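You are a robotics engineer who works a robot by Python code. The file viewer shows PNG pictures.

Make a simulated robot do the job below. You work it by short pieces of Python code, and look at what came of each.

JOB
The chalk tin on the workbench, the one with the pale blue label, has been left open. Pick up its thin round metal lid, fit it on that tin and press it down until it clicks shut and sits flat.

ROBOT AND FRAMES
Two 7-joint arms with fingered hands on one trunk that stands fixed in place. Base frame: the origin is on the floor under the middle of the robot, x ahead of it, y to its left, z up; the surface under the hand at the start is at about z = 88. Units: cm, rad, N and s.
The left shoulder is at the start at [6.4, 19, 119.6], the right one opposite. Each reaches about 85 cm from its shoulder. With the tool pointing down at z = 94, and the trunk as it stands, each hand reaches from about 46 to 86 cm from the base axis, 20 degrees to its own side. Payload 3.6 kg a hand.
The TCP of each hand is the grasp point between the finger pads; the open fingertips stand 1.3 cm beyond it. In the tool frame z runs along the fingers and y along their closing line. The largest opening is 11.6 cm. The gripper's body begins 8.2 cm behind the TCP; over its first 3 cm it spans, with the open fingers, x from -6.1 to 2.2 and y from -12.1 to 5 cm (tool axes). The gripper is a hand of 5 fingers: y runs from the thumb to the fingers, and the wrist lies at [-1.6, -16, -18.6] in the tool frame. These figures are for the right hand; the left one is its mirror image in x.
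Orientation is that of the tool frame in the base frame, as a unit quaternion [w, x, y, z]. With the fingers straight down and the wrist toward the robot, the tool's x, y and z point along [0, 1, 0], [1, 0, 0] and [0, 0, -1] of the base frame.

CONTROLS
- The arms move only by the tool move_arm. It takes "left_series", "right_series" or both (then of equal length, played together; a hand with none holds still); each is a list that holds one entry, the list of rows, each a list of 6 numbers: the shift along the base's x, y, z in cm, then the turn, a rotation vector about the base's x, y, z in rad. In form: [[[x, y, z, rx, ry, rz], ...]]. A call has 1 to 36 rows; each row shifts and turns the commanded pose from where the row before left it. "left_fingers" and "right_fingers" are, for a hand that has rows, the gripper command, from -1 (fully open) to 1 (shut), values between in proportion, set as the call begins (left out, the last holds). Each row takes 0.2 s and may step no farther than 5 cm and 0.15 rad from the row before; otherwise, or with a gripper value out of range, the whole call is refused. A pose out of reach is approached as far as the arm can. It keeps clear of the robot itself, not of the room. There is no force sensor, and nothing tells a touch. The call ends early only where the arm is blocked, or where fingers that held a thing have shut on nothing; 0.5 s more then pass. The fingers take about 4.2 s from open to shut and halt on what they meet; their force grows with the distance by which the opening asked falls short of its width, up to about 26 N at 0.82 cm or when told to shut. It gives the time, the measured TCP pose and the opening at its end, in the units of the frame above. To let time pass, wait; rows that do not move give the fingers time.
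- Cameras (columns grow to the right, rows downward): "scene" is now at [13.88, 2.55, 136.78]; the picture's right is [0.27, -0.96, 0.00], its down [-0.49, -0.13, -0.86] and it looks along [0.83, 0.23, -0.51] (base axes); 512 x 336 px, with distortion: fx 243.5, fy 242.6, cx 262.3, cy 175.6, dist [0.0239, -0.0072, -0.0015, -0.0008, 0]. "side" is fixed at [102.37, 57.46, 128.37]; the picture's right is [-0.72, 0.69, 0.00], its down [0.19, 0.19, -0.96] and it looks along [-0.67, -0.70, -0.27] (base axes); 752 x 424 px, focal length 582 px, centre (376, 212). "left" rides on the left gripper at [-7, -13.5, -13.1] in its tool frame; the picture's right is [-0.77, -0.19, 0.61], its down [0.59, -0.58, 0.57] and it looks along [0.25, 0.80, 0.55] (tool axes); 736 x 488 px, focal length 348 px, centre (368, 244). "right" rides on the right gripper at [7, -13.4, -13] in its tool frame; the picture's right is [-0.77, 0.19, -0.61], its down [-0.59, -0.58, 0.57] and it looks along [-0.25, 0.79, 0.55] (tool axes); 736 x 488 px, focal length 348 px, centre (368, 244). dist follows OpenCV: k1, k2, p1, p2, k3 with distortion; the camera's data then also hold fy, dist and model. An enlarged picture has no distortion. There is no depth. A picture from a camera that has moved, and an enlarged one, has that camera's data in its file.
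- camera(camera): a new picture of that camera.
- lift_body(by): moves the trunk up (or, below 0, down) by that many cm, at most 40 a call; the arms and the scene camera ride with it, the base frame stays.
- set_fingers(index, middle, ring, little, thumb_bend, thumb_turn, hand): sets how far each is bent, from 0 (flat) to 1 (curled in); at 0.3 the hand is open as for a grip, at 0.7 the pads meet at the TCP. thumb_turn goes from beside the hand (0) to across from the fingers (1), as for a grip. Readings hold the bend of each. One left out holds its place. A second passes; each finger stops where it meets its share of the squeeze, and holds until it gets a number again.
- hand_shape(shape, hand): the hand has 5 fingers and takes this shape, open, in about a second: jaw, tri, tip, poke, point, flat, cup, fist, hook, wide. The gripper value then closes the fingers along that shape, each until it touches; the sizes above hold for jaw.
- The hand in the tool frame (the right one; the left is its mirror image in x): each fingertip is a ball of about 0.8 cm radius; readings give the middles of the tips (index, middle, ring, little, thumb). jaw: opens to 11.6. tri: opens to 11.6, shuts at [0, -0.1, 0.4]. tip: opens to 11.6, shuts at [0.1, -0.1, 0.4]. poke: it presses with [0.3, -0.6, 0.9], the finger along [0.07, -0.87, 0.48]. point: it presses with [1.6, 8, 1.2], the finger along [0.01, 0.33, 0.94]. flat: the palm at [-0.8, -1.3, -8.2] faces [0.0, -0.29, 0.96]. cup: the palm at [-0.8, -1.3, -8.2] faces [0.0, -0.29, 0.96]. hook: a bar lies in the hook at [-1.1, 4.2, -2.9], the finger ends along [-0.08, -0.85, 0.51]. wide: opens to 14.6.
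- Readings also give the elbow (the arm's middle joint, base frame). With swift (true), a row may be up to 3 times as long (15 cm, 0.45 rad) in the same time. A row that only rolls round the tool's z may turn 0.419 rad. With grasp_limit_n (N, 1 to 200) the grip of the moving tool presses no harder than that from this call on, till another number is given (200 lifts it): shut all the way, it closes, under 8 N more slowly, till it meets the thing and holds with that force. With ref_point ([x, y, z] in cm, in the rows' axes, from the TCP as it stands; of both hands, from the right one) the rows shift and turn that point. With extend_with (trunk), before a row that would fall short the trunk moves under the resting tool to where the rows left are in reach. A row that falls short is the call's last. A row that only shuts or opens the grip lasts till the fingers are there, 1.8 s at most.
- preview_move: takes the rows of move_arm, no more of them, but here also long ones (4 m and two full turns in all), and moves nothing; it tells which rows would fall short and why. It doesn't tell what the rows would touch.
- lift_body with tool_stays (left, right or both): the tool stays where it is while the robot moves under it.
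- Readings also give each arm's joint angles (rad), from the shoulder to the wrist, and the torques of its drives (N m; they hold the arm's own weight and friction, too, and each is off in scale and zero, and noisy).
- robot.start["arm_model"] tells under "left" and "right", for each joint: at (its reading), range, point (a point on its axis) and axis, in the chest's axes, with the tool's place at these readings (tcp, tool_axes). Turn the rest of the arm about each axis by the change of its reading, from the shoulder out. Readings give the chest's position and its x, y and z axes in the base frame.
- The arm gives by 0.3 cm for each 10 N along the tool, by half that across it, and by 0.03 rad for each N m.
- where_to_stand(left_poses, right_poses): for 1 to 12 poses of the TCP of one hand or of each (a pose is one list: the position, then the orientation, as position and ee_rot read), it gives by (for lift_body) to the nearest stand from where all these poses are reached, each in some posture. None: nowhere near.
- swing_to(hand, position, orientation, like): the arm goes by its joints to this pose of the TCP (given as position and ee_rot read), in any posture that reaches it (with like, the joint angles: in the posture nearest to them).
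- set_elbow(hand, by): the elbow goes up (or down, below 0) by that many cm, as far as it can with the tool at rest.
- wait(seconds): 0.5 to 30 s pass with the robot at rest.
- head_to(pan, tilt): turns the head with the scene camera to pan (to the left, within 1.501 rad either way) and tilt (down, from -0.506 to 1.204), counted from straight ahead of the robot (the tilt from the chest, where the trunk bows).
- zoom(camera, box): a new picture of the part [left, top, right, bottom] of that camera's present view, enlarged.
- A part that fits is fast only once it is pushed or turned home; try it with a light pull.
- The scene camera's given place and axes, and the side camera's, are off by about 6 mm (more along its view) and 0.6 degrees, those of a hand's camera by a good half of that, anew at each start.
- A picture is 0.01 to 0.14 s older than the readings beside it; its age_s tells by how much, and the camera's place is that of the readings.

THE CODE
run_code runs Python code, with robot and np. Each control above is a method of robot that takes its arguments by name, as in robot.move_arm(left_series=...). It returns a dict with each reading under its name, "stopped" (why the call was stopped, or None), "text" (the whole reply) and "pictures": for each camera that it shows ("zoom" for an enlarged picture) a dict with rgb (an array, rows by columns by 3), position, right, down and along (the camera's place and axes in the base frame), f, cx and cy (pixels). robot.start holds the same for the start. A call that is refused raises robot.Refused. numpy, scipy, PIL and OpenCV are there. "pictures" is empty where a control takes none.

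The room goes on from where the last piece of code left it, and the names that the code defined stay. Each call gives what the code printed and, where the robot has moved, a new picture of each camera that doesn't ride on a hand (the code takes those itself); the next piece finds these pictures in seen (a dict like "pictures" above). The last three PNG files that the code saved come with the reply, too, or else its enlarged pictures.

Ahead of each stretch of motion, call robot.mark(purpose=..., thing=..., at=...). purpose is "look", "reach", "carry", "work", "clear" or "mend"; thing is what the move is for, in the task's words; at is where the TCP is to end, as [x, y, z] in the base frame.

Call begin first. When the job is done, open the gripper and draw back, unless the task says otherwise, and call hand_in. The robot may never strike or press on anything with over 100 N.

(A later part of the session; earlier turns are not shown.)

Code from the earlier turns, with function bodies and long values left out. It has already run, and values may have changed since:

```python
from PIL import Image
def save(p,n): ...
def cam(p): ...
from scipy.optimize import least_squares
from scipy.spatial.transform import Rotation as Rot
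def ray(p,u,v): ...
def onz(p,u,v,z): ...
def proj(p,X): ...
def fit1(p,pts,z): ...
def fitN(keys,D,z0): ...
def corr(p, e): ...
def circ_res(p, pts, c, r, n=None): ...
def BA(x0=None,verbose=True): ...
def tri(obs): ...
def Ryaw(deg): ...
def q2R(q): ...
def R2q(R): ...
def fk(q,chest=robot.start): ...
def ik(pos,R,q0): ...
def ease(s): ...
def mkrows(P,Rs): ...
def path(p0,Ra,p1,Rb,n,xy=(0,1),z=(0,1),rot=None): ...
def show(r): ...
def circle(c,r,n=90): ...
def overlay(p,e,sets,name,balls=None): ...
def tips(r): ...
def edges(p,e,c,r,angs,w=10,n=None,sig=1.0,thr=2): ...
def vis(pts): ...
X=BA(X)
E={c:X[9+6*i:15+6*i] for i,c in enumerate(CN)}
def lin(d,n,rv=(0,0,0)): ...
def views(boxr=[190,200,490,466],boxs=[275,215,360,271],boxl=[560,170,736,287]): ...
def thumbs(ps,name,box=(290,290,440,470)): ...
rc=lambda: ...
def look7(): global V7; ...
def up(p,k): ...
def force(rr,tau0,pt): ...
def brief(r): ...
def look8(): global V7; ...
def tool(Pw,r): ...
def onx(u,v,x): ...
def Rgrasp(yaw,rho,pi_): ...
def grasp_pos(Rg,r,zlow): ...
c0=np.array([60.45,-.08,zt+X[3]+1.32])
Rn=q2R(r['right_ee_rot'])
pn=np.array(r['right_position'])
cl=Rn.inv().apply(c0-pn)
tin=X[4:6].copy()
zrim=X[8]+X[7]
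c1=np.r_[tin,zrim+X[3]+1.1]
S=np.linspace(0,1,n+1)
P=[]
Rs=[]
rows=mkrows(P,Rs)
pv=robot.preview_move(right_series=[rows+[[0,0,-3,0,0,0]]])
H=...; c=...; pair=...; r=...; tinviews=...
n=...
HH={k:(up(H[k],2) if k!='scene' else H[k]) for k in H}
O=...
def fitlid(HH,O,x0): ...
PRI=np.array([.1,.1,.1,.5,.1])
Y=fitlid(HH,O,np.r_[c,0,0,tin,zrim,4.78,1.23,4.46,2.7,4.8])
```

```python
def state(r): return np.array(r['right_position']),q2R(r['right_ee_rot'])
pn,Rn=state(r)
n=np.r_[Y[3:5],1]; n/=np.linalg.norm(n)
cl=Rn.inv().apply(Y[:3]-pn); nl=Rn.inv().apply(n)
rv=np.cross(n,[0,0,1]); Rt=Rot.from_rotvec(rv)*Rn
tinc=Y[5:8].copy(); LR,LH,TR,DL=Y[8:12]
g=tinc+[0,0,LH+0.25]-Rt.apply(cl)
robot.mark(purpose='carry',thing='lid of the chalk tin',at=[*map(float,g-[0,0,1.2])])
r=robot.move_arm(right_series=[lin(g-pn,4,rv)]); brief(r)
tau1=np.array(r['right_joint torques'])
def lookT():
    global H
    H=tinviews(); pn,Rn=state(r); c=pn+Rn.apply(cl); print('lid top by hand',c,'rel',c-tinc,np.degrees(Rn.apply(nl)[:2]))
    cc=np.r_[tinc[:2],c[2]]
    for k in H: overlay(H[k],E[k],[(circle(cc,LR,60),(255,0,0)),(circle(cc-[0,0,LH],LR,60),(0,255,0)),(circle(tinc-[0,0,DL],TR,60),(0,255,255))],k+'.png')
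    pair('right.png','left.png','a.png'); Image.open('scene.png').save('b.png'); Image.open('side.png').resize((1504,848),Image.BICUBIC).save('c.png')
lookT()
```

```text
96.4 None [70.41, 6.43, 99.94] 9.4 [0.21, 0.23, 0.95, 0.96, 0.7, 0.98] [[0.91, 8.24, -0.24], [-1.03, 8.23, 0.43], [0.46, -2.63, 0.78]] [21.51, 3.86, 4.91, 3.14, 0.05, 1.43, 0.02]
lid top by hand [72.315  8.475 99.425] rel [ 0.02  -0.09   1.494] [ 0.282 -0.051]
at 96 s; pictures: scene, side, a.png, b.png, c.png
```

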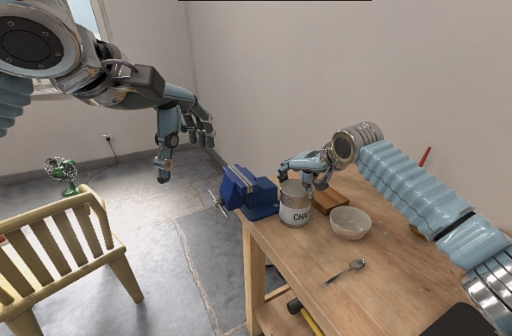

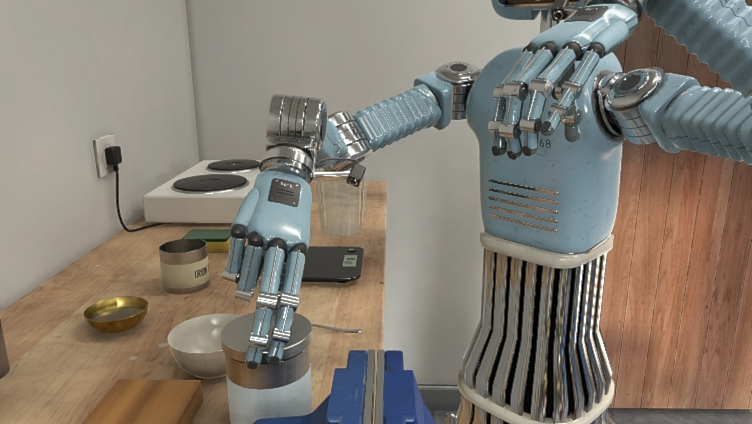

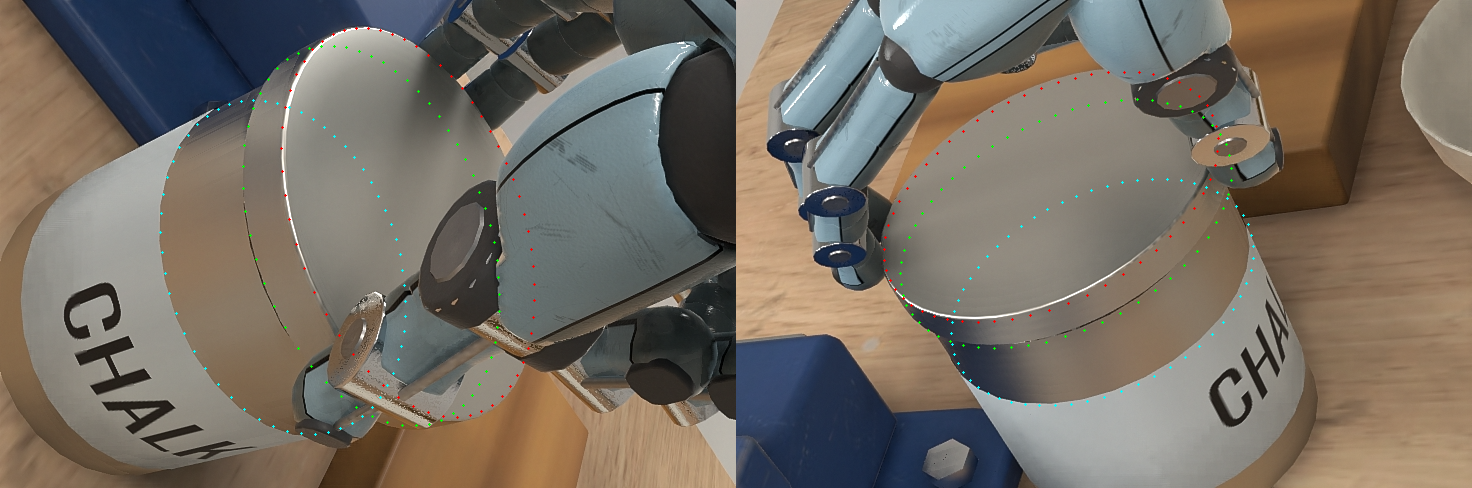

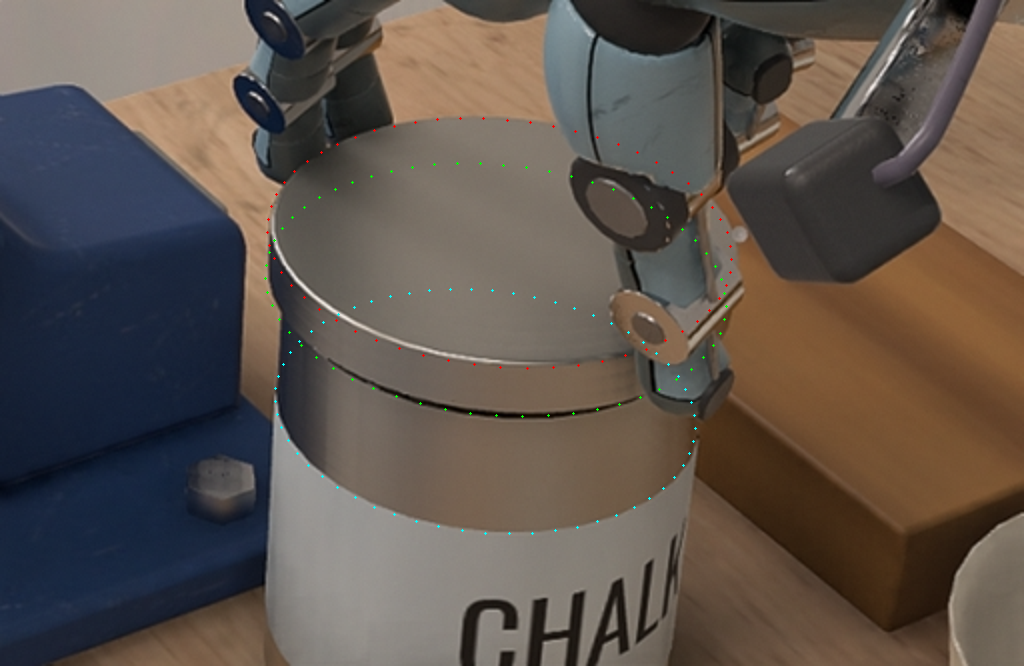

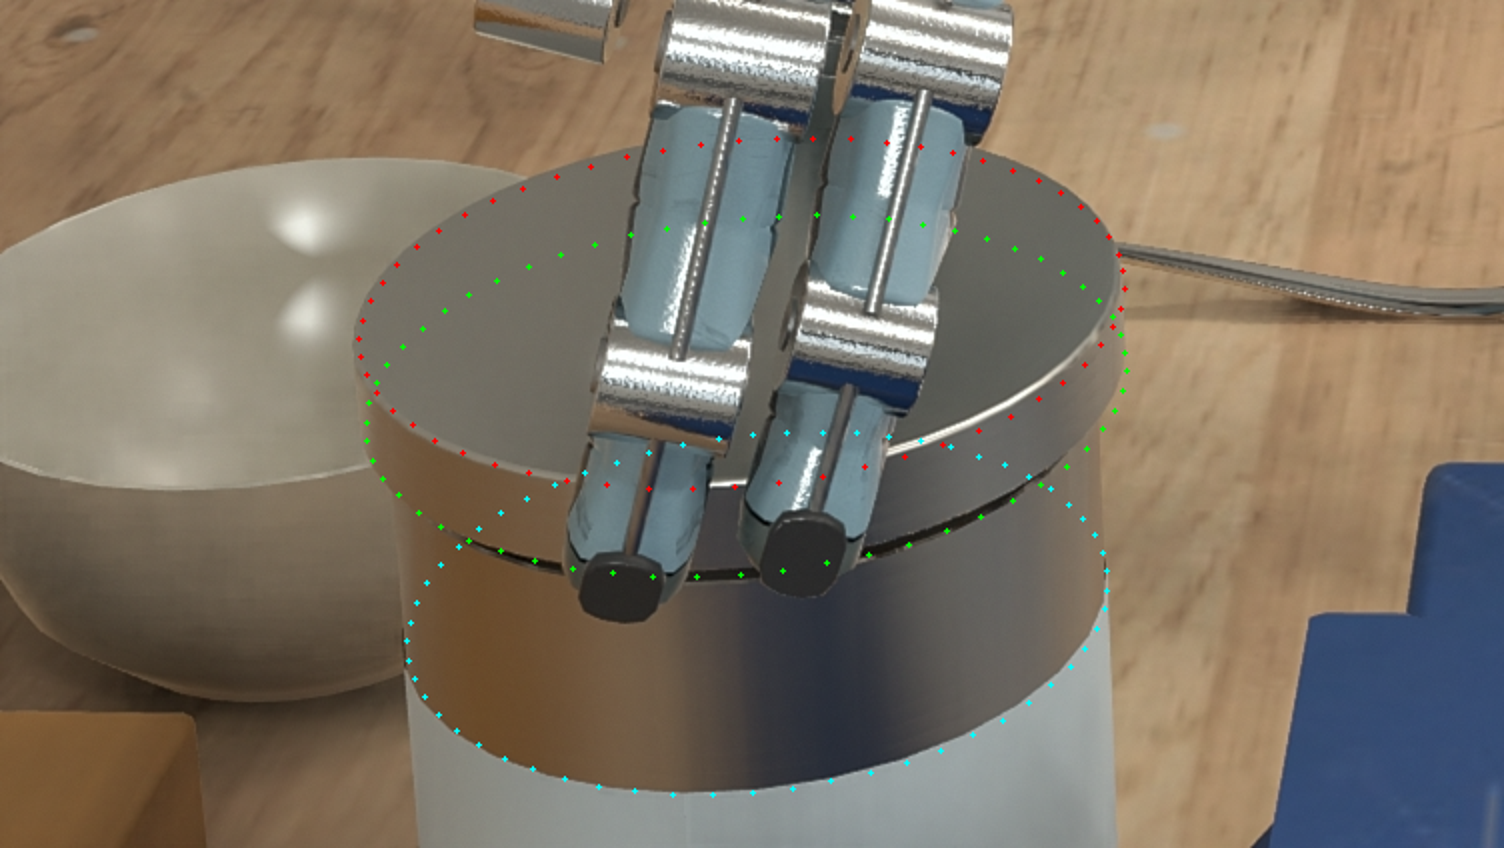

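```python
robot.mark(purpose='carry',thing='lid of the chalk tin',at=[70.4,6.5,98.8])
tau1=np.array([21.35,4.2,5.2,3.5,0.0,1.48,0.04])
def rep(r):
    pn,Rn=state(r); c=pn+Rn.apply(cl); F=force(r,tau1,c); print('lid rel',c-tinc,'tilt',np.degrees(Rn.apply(nl)[:2]),'F',F); return F
r=robot.move_arm(right_series=[[[-0.03,0.08,-0.15,0,0,0],[0,0,-0.25,0,0,0],[0,0,-0.25,0,0,0],[0,0,-0.2,0,0,0],[0,0,-0.15,0,0,0],[0,0,-0.1,0,0,0]]]); brief(r); F=rep(r)
lookT()
```

```text
97.9 None [70.28, 6.52, 98.78] 9.41 [0.21, 0.23, 0.95, 0.96, 0.7, 0.98] [[0.91, 8.24, -0.24], [-1.03, 8.23, 0.43], [0.46, -2.63, 0.78]] [20.81, 3.62, 4.88, 3.73, -0.07, 1.38, 0.01]
lid rel [-0.11   0.     0.332] tilt [ 0.39  -0.087] F [-0.309 -0.187  0.876]
lid top by hand [72.184  8.565 98.263] rel [-0.11   0.     0.332] [ 0.39  -0.087]
at 98 s; pictures: scene, side, a.png, b.png, c.png
```

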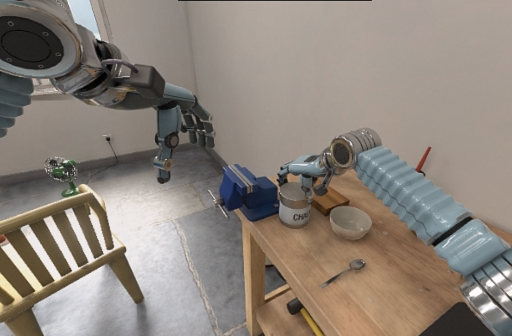

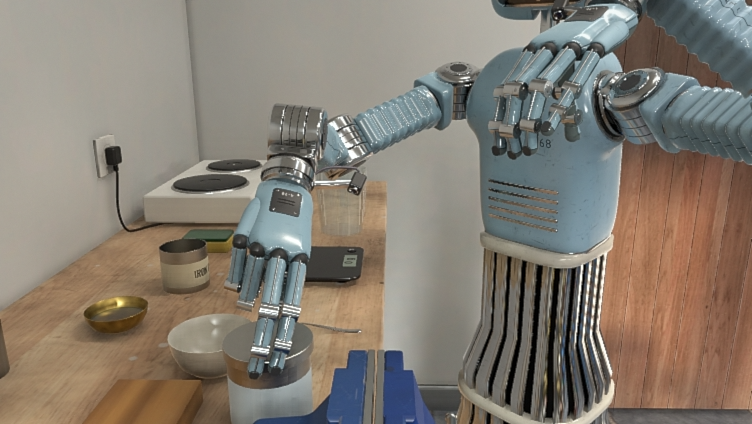

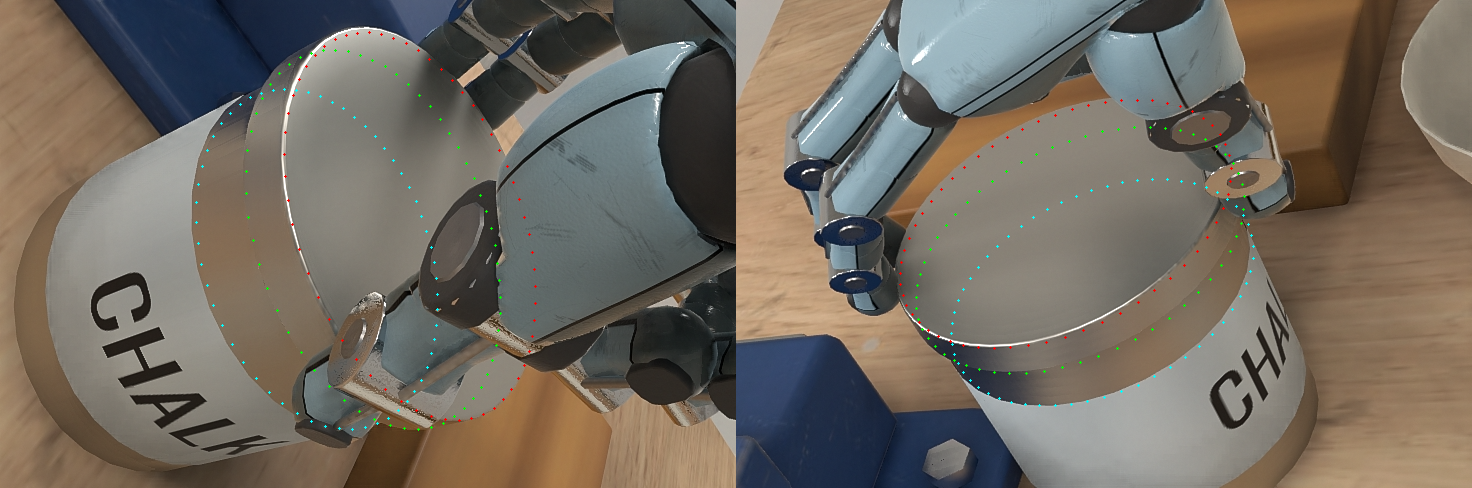

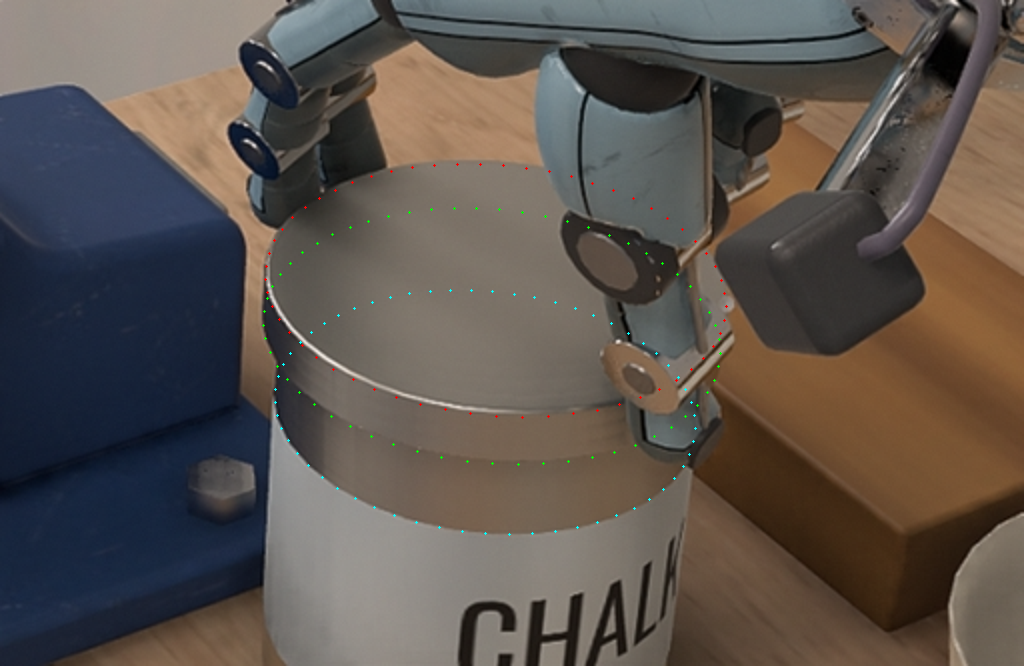

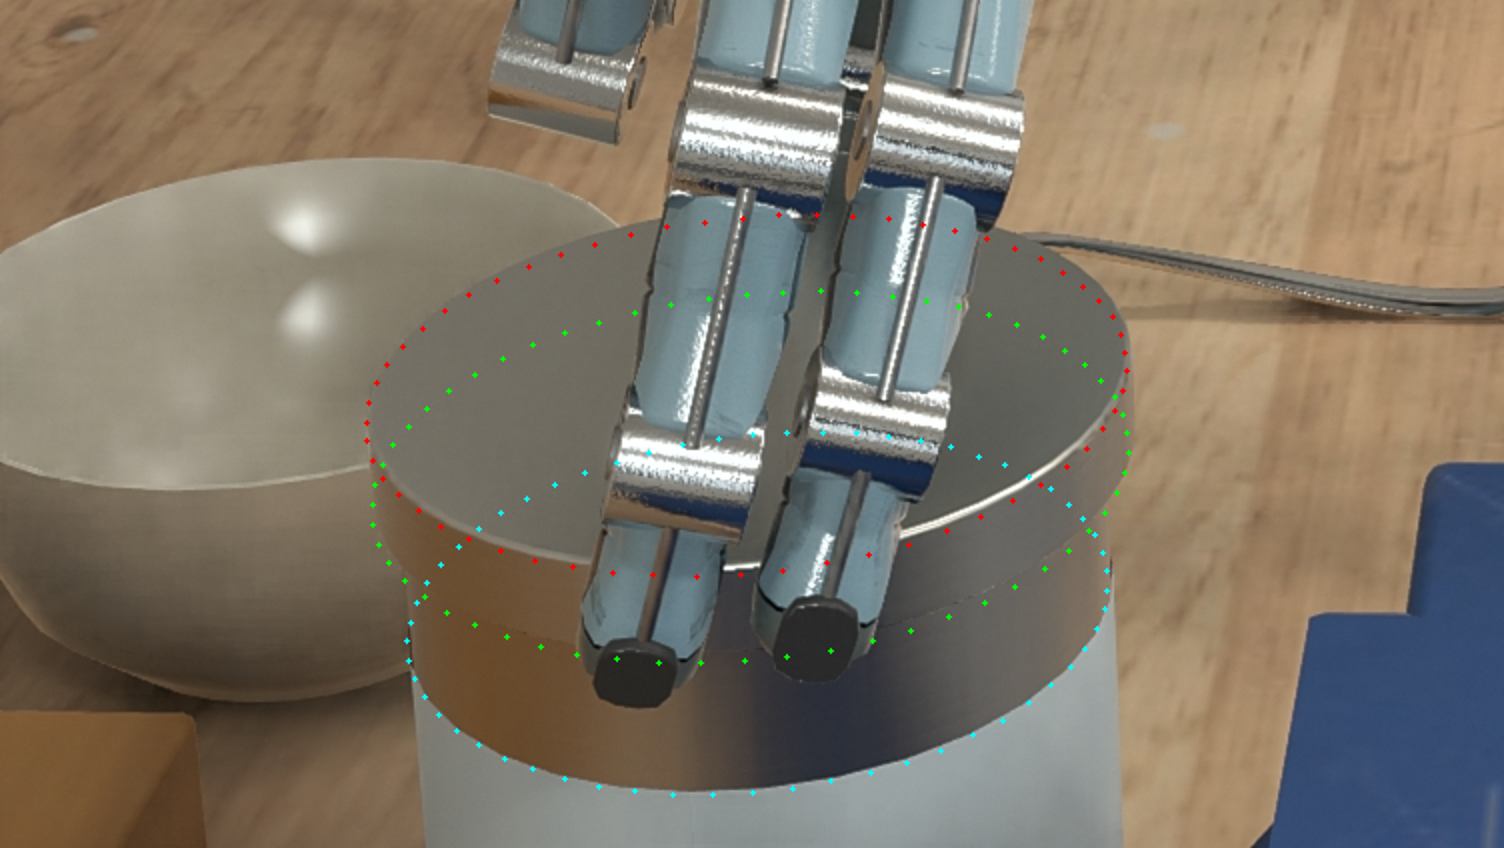

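```python
robot.mark(purpose='work',thing='lid of the chalk tin',at=[70.3,6.5,98.45])
r=robot.move_arm(right_series=[[[0,0,-0.12,0,0,0]]*3]); brief(r); F=rep(r)
lookT()
```

```text
98.7 None [70.32, 6.6, 98.56] 9.41 [0.21, 0.23, 0.95, 0.96, 0.7, 0.98] [[0.91, 8.24, -0.24], [-1.03, 8.23, 0.43], [0.46, -2.63, 0.78]] [17.75, 3.03, 3.53, 2.56, 0.24, 0.49, 0.01]
lid rel [-0.063  0.076  0.122] tilt [-0.063  0.053] F [ 0.857 -0.252  5.124]
lid top by hand [72.232  8.64  98.053] rel [-0.063  0.076  0.122] [-0.063  0.053]
at 99 s; pictures: scene, side, a.png, b.png, c.png
```

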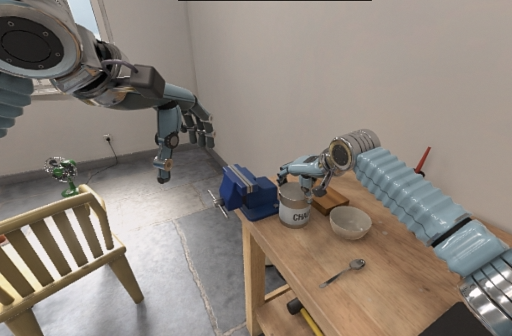

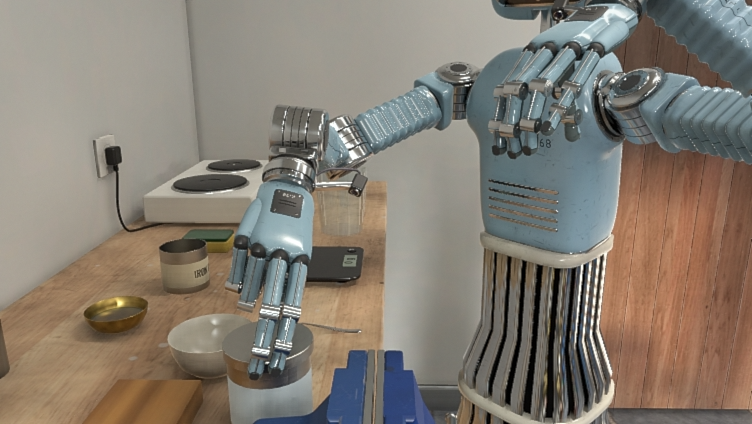

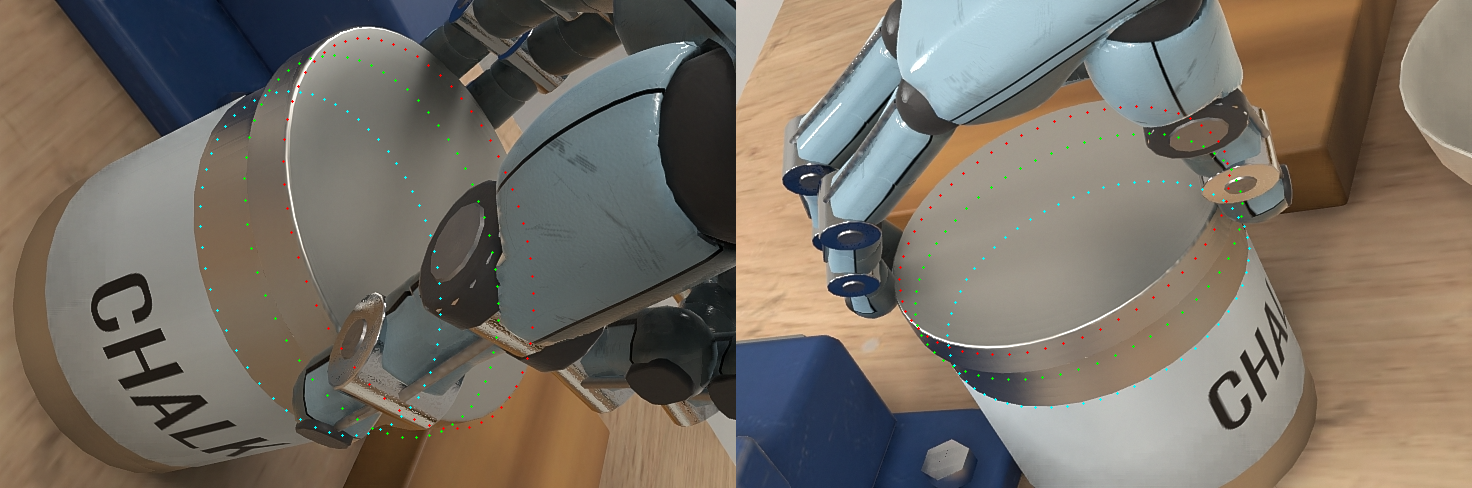

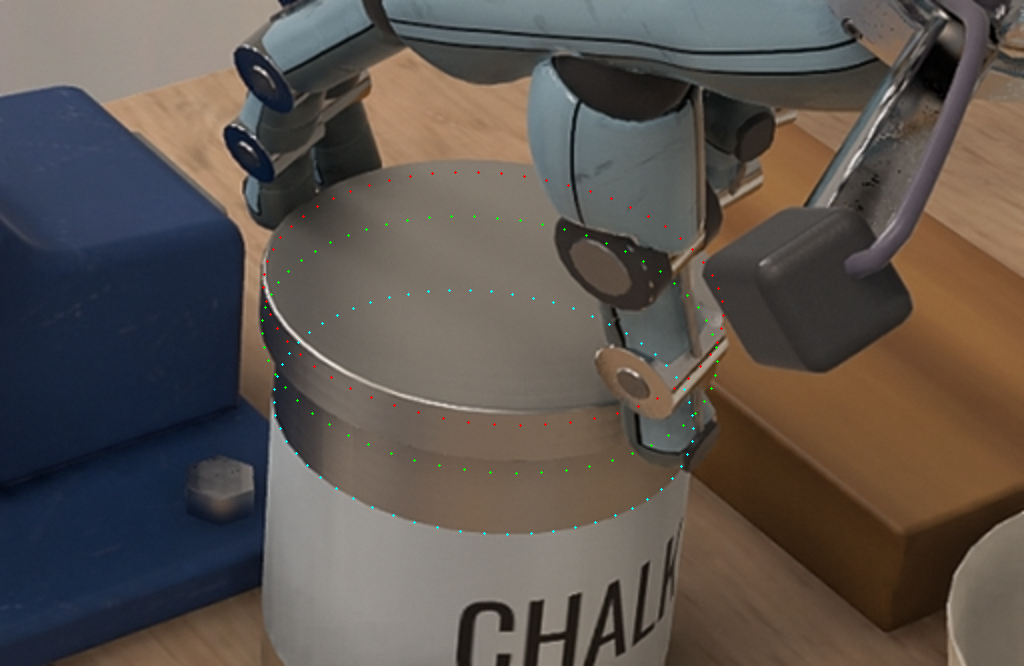

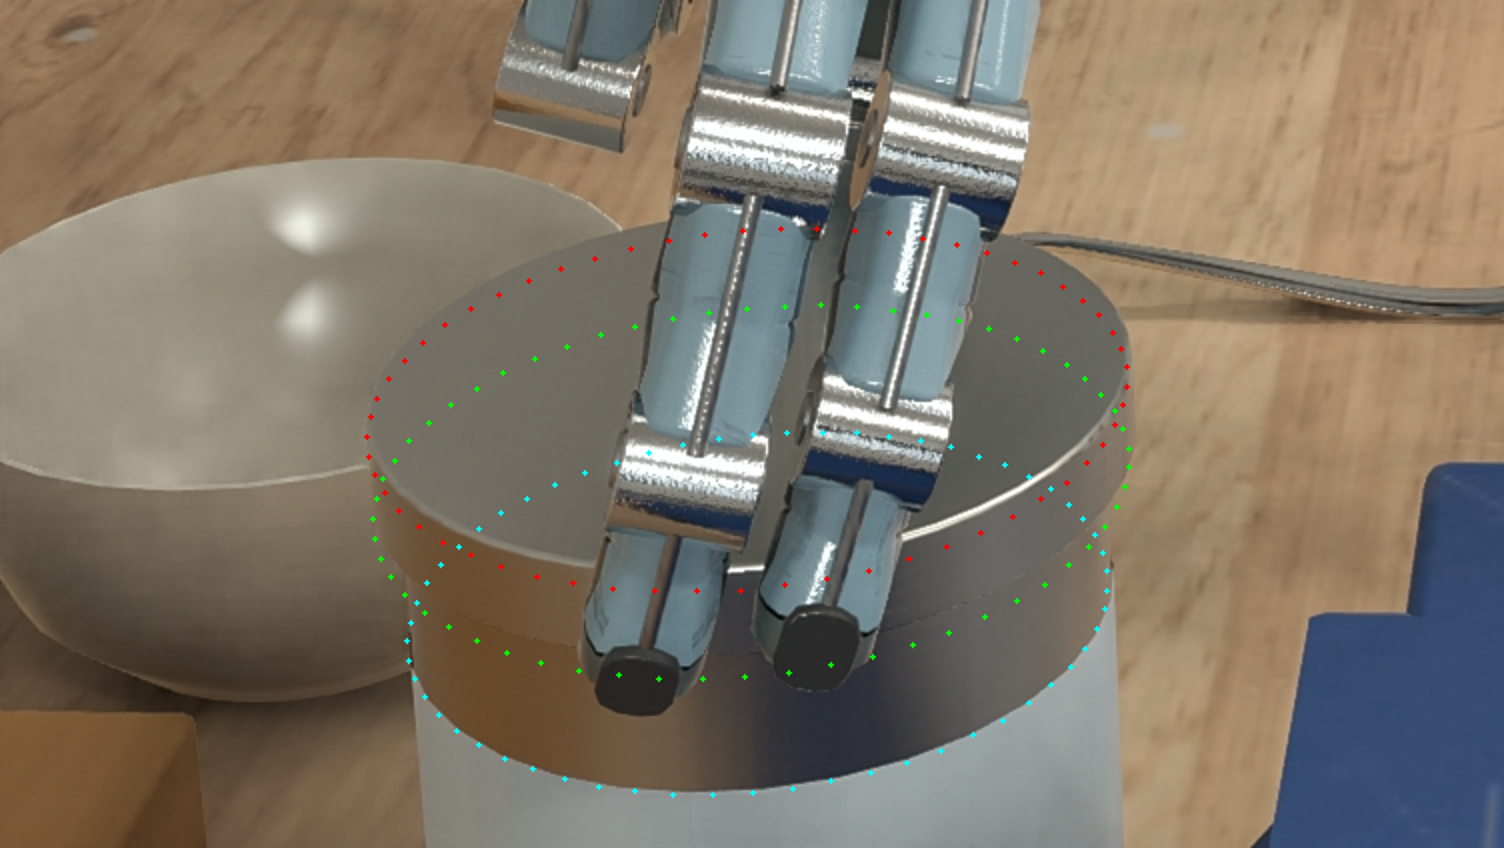

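```python
pn,Rn=state(r); yh=Rn.apply([0,1,0]); yh[2]=0; yh/=np.linalg.norm(yh)
Rp=Ryaw(42); top=np.r_[72.25,8.6,tinc[2]+0.36]
gp=top+[0,0,2.6]-Rp.apply([-0.5,0.3,0])
robot.mark(purpose='reach',thing='lid of the chalk tin',at=[*map(float,gp)])
r=robot.set_fingers(index=0.14,middle=0.16,hand='right'); brief(r)
ft=np.array(r['right_fingertips']); gap=min(ft[0,1],ft[1,1])-ft[4,1]-11.1; print(gap)
if gap<0.7:
    r=robot.wait(seconds=0.8); brief(r)
    ft=np.array(r['right_fingertips']); gap=min(ft[0,1],ft[1,1])-ft[4,1]-11.1; print(gap)
rep(r); lookT()
```

```text
100.0 None [70.33, 6.66, 98.33] 10.01 [0.15, 0.19, 0.95, 0.96, 0.7, 0.98] [[0.98, 9.24, -1.07], [-0.88, 9.1, 0.13], [0.5, -2.12, 0.61]] [21.66, 3.37, 5.4, 3.48, -0.05, 1.53, 0.05]
0.11999999999999922
100.8 None [70.32, 6.62, 98.37] 10.27 [0.14, 0.17, 0.95, 0.96, 0.7, 0.98] [[0.9, 9.5, -1.15], [-0.97, 9.64, -0.12], [0.38, -2.21, 0.68]] [21.44, 4.1, 5.29, 3.59, 0.09, 1.47, 0.01]
0.6100000000000012
lid rel [-0.067  0.095 -0.086] tilt [0.162 0.353] F [ 0.467 -0.019 -0.268]
lid top by hand [72.228  8.659 97.845] rel [-0.067  0.095 -0.086] [0.162 0.353]
at 101 s; pictures: scene, side, a.png, b.png, c.png
```

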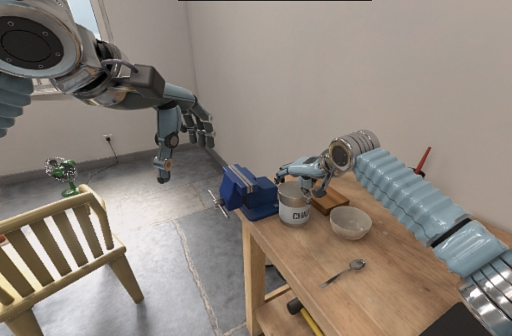

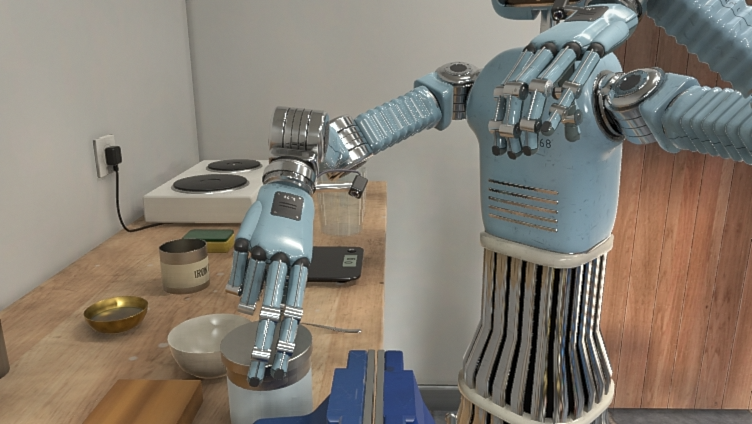

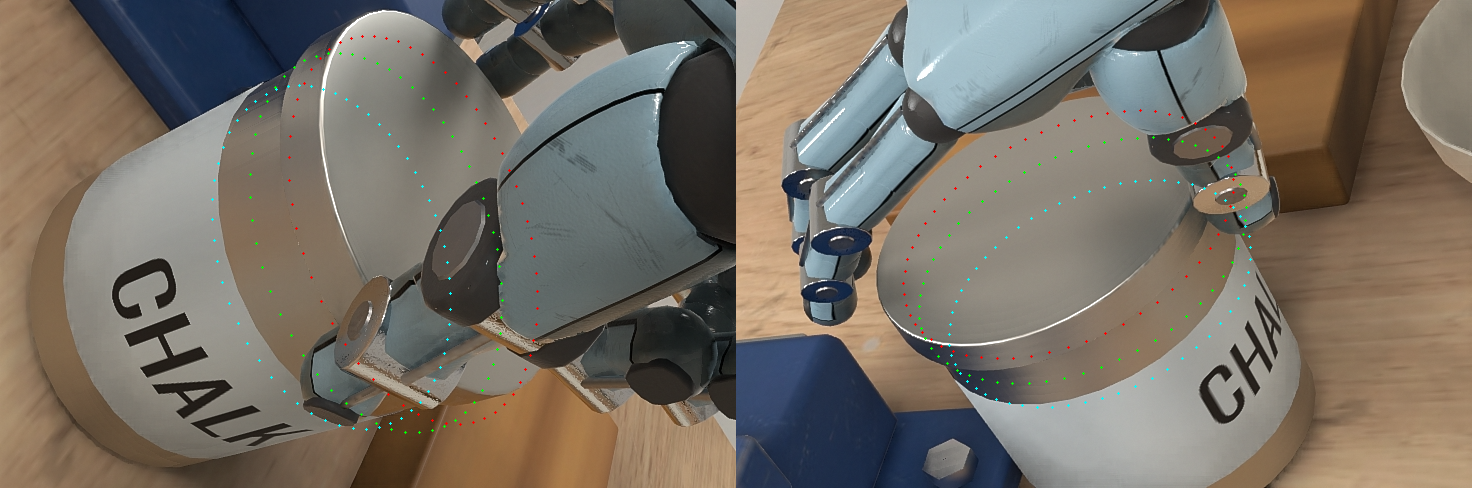

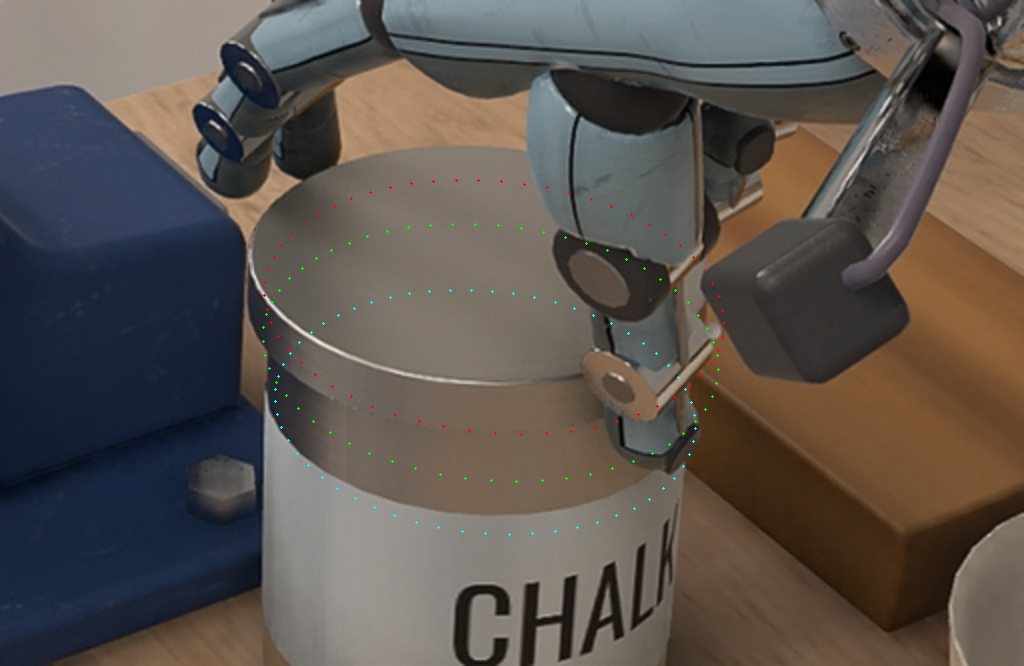

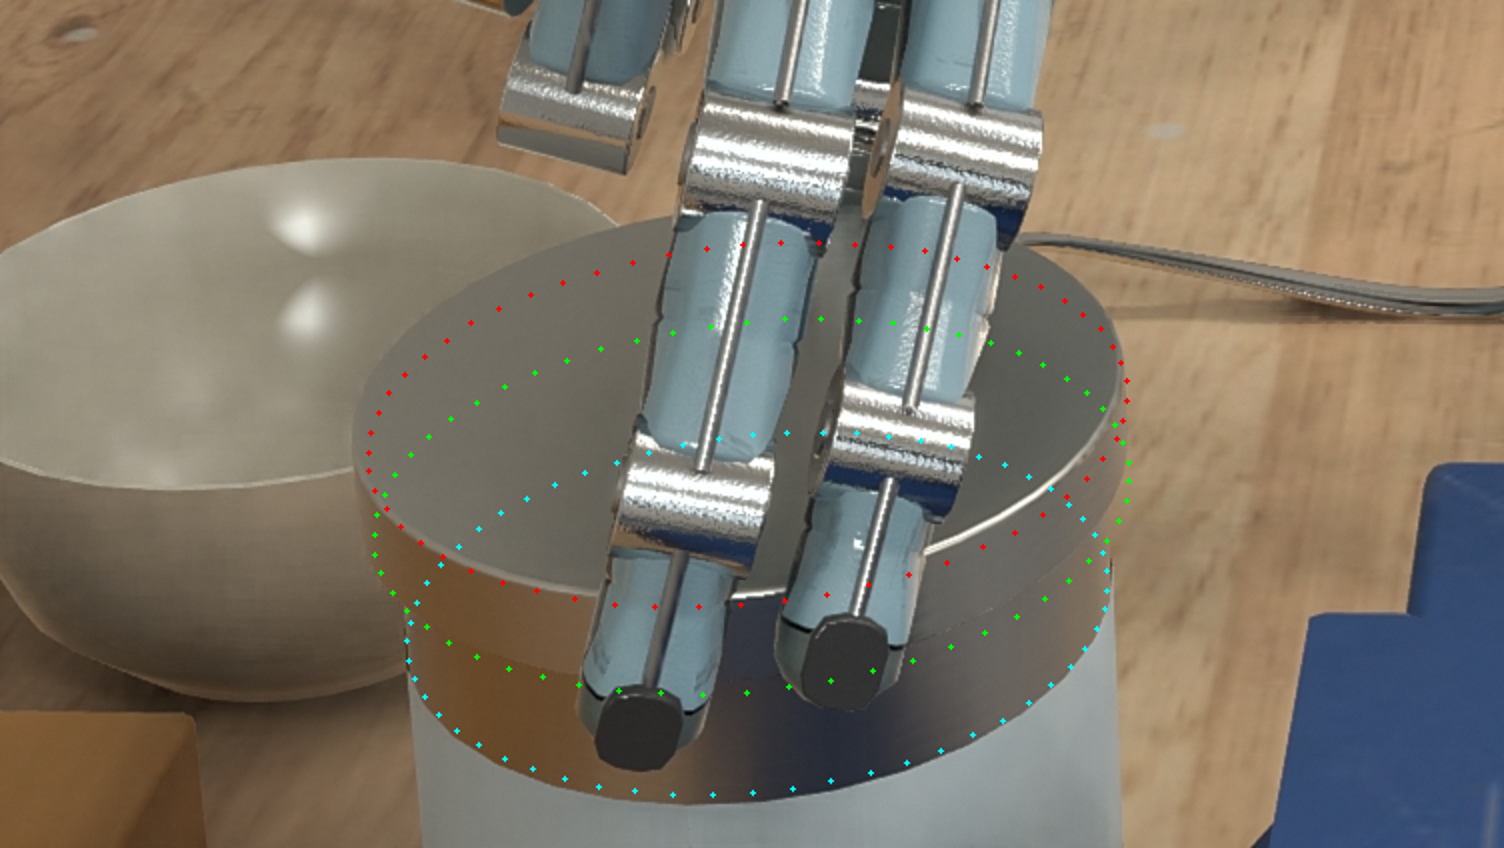

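```python
pn,Rn=state(r)
rows=lin(-0.75*yh,4)+[[0,0,z,0,0,0] for z in (.15,.4,.6,.7)]
p1=pn-0.75*yh+[0,0,1.85]
n=8; P=[];Rs=[]; rv=(Rp*Rn.inv()).as_rotvec()
for s in np.linspace(0,1,n+1):
    P.append(p1+(gp-p1)*np.array([ease(s),ease(s),1-(1-s)**3])); Rs.append(Rot.from_rotvec(rv*ease(s))*Rn)
    print((P[-1]+Rs[-1].apply(ft))[:,2].min().round(2),end=' ')
r=robot.move_arm(right_series=[rows+mkrows(P,Rs)],grasp_limit_n=10); brief(r)
r=robot.hand_shape(shape='fist',hand='right'); show(r)
def lookL(h=0.36):
    global H
    H=tinviews(); H['right']=robot.zoom(camera='right',box=[150,200,584,488])['pictures']['zoom']
    cc=tinc+[0,0,h]
    for k in H: overlay(H[k],E[k],[(circle(cc,LR,60),(255,0,0)),(circle(cc-[0,0,LH],LR,60),(0,255,0)),(circle(tinc-[0,0,DL],TR,60),(0,255,255))],k+'.png')
    pair('right.png','left.png','a.png'); Image.open('scene.png').save('b.png'); Image.open('side.png').resize((1504,848),Image.BICUBIC).save('c.png')
lookL(); H0=H
```

```text
99.64 99.86 100.0 100.1 100.16 100.19 100.2 100.21 100.21 104.6 None [71.79, 8.52, 100.9] 10.18 [0.14, 0.16, 0.95, 0.96, 0.7, 0.98] [[1.1, 9.46, -1.2], [-0.95, 9.98, -0.25], [0.49, -2.0, 0.59]] [22.88, 3.46, 4.75, 3.62, 0.26, 1.61, -0.05]
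stopped None
time_s 106.2
right_position [71.73, 8.57, 101.12]
right_ee_rot [0.002, 0.407, 0.914, 0.003]
right_gripper_width 0.02
right_bend [0.95, 0.98, 0.98, 0.97, 1.0, 0.8]
right_fingertips [[0.44, -2.64, -4.73], [-1.01, -2.69, -4.98], [-2.59, -3.15, -5.59], [-3.71, -3.27, -6.04], [2.41, 2.1, -2.91]]
right_joint angles [1.36, 0.316, -0.625, 0.939, 0.998, -1.023, -0.072]
right_joint torques [21.21, 4.01, 4.93, 3.83, 0.2, 1.53, -0.07]
chest position [2.76, 0.15, 118.96]
at 106 s; pictures: scene, side, a.png, b.png, c.png
```

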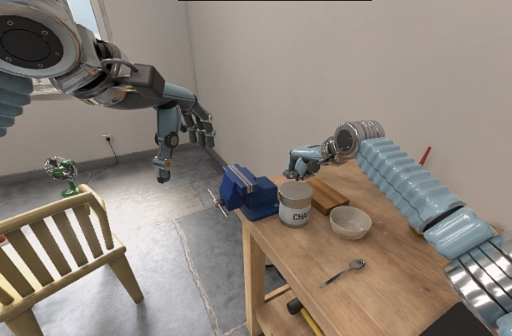

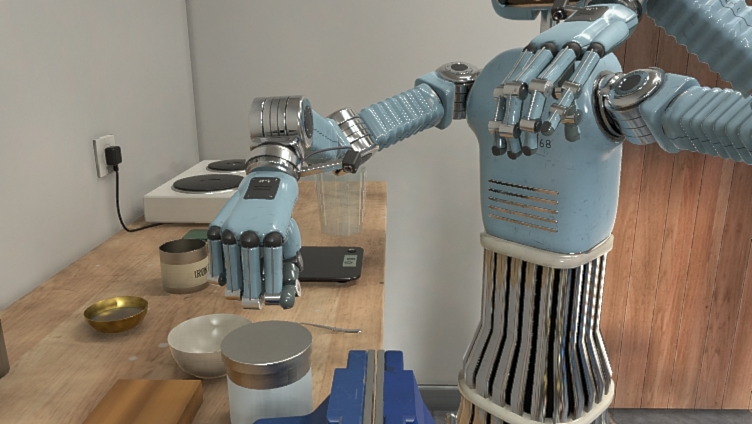

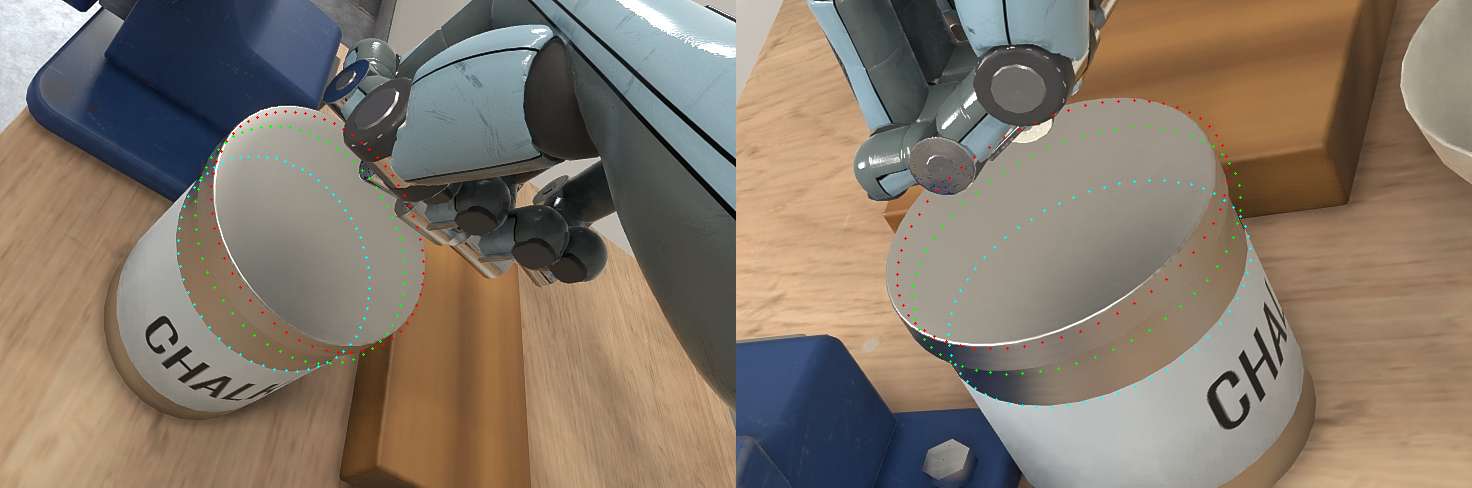

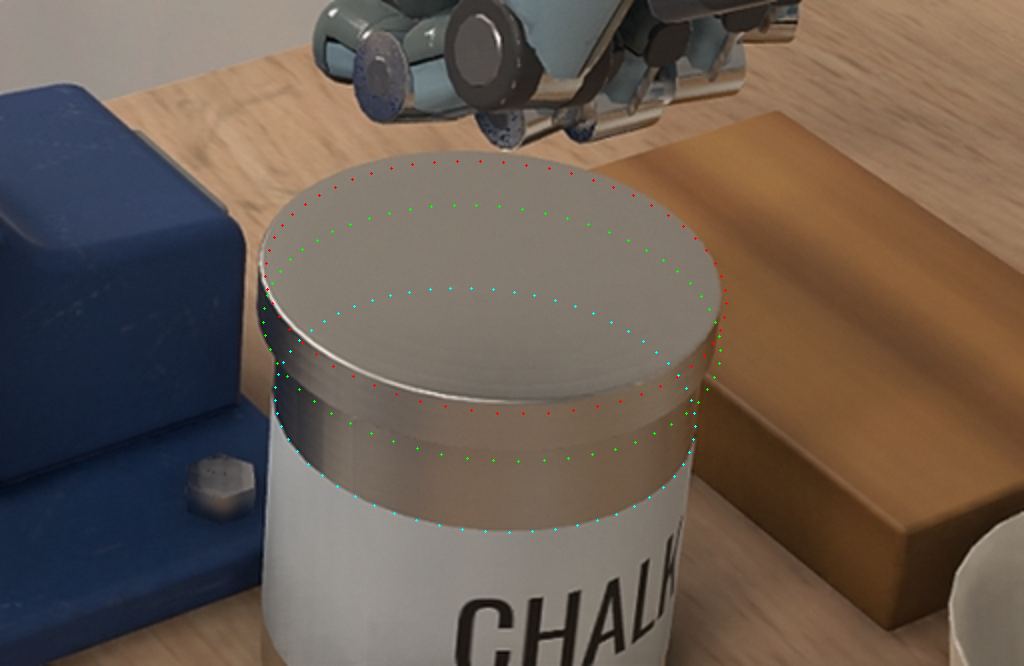

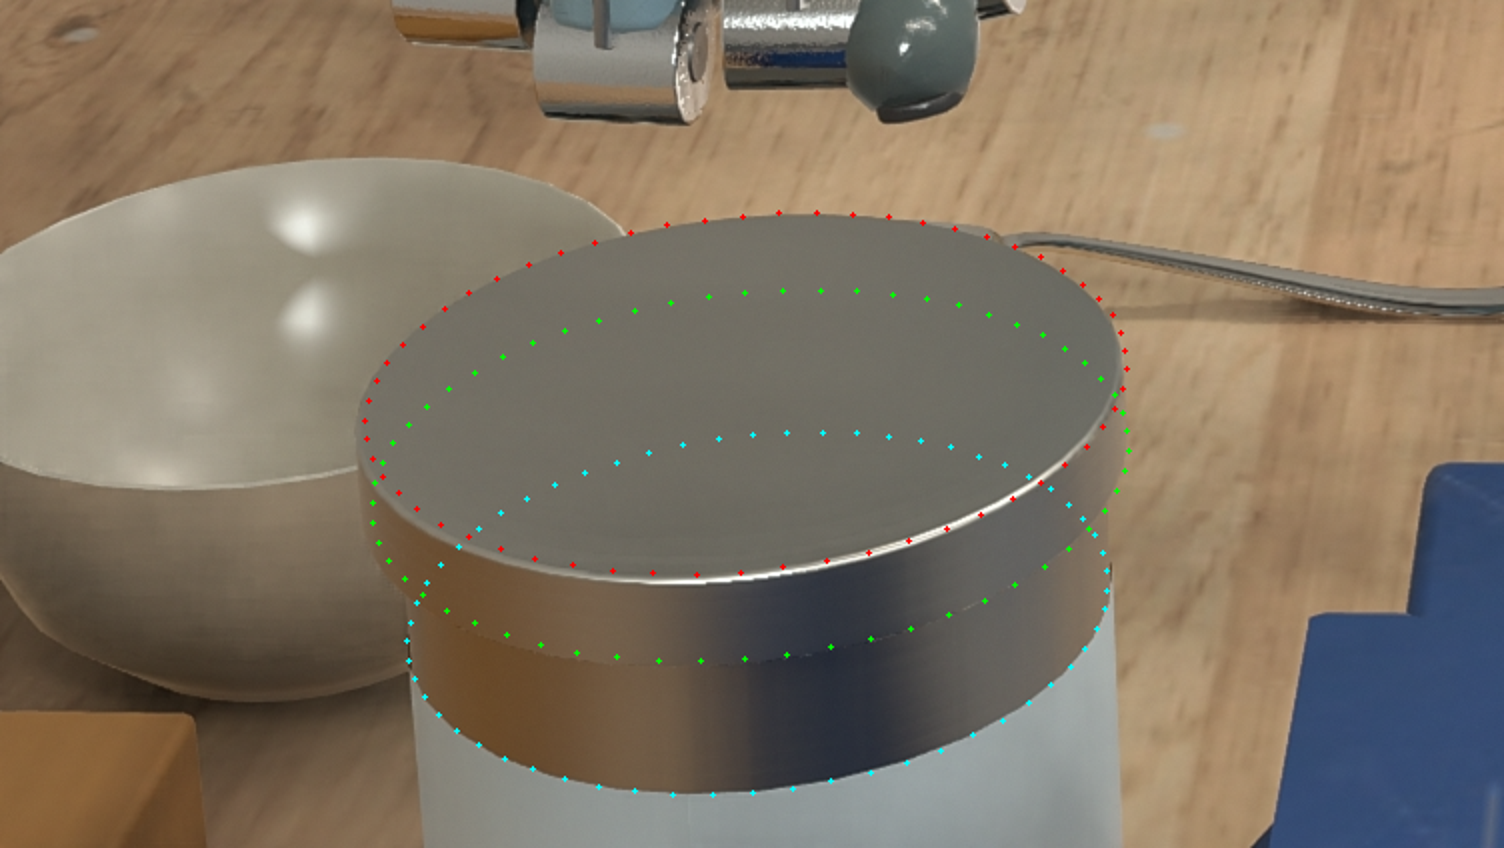

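```python
C={k:corr(H[k],E[k]) for k in H}
print('thumb IP disc',tool(tri([(C['scene'],379,76),(C['left'],207,166),(C['right'],349,79)]),r))
print('index DIP disc',tool(tri([(C['scene'],500,120),(C['left'],297,125),(C['right'],367,172)]),r))
HH={k:(up(H[k],2) if k=='side' else H[k]) for k in H}
O0={
'side':dict(top=[(356,432),(372,375),(420,327),(500,278),(600,241),(700,221),(800,213),(890,218),(1040,262),(1095,305),(1123,365),(1100,435),(1040,487),(950,532),(830,567),(700,583),(590,579),(490,553),(410,512),(370,470)],
 bot=[(380,568),(420,600),(505,638),(620,661),(745,661),(870,640),(965,609),(1045,566),(1105,505)],
 lab=[(418,685),(470,741),(550,774),(680,793),(780,789),(880,770),(980,732),(1050,685),(1098,628)]),
'scene':dict(top=[(258,260),(275,212),(320,178),(390,157),(470,151),(560,162),(640,193),(700,242),(721,295),(700,350),(630,388),(520,403),(420,391),(330,355),(275,305)],
 bot=[(270,355),(330,403),(420,439),(520,451),(620,438),(690,402)],
 lab=[(278,420),(320,471),(400,514),(500,531),(590,520),(660,484),(688,450)]),
'left':dict(top=[(151,275),(163,228),(200,180),(360,101),(400,99),(450,112),(478,150),(472,200),(440,248),(390,292),(320,330),(245,346),(190,335),(158,305)],
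 lab=[(235,385),(265,398),(310,405),(360,398),(410,377),(460,342),(490,305),(509,260)]),
'right':dict(top=[(290,106),(250,116),(222,147),(215,195),(228,250),(262,305),(310,339),(355,347),(400,328),(422,290),(423,250)],
 lab=[(183,200),(177,235),(186,280),(210,325),(250,360),(290,371)])}
PRI=np.array([.01,.01,.01,.01,.01])
Y0=fitlid(HH,O0,np.r_[tinc+[0,0,.36],0,0,Y[5:13]])
```

```text
thumb IP disc [ 3.157 -0.07  -3.305]
index DIP disc [ 1.24  -1.682 -2.476]
lid top [72.433  8.687 98.382] tilt deg [ 0.252 -0.077] tin rim [72.277  8.577 97.991] lr,lh,tr,dl,lrb [4.819 1.15  4.482 2.826 4.813] rms 0.7737634663352896
lid bottom centre - rim centre [ 0.151  0.111 -0.759]
at 106 s; pictures: none, as the robot has not moved
```

```python
pn,Rn=state(r); yh=Rp.apply([0,1,0])
g=np.r_[Y0[5:7],96.8]-Rp.apply([-0.2,-1.1,0])+0.15*yh
rows=path(pn,Rn,g,Rp,9,xy=(0,.7))
pv=robot.preview_move(right_series=[rows+[[0,0,-2.5,0,0,0]]]); print(pv['text'])
def lidrow():
    p=robot.zoom(camera='side',box=[178,295,358,396])['pictures']['zoom']; im=np.asarray(p['rgb']).astype(float).mean(2)
    col=im[275:315,335:365].mean(1); w=np.clip(col-(col.max()+np.median(col))/2,0,None); a=275+(w*np.arange(len(w))).sum()/w.sum()
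    col=np.diff(im[380:415,335:365].mean(1)); w=np.clip(col-col.max()/3,0,None); b=380.5+(w*np.arange(len(w))).sum()/w.sum()
    return round(a,2),round(b,2),round(b-a,2)
print(lidrow())
def pres(r):
    pn,Rn=state(r); c=pn+Rn.apply([-0.3,-1.5,-1.65]); F=force(r,tau2,c); print(r['stopped'],'pt',c,'F',F,'bend',r['right_bend'],lidrow()); return F
if pv['text'].startswith('every row'):
    robot.mark(purpose='work',thing='lid of the chalk tin',at=[*map(float,g-[0,0,.6])])
    r=robot.move_arm(right_series=[rows],grasp_limit_n=200); brief(r)
    tau2=(np.array(r['right_joint torques'])+np.array([21.7,3.8,4.9,3.9,0.2,1.53,-0.03]))/2
    pres(r)
    r=robot.move_arm(right_series=[lin(np.array([0,0,-0.6])-0.25*yh,4)]); brief(r); pres(r)
    lookL()
```

```text
every row is in reach
right fingertips at the last pose, as now bent (base frame): [[70.9, 8.3, 98.8], [71.8, 7.2, 99.1], [72.5, 5.7, 99.7], [73.2, 4.9, 100.1], [73.1, 12.9, 97.0]]
(np.float64(290.03), np.float64(396.23), np.float64(106.2))
108.5 None [73.23, 9.74, 96.78] 0.02 [1.0, 1.0, 1.0, 1.0, 1.0, 0.79] [[0.15, -2.12, -5.74], [-1.12, -2.62, -5.37], [2.54, 1.56, -2.57]] [20.72, 4.24, 2.99, 3.78, 0.14, 0.96, -0.07]
None pt [72.324  8.51  98.432] F [0.856 0.581 0.765] bend [1.0, 1.0, 1.0, 1.0, 1.0, 0.79] (np.float64(290.65), np.float64(396.5), np.float64(105.85))
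109.8 None [72.88, 9.81, 96.91] 10.79 [1.0, 1.0, 1.0, 1.0, 1.0, 0.82] [[0.14, -1.98, -6.26], [-1.15, -2.7, -5.44], [2.34, 1.62, -2.41]] [13.24, 3.25, 0.25, 0.99, -0.55, -0.88, -0.37]
None pt [71.968  8.557 98.541] F [ 1.572  2.384 11.726] bend [1.0, 1.0, 1.0, 1.0, 1.0, 0.82] (np.float64(290.29), np.float64(395.5), np.float64(105.21))
at 110 s; pictures: scene, side, a.png, b.png, c.png
```

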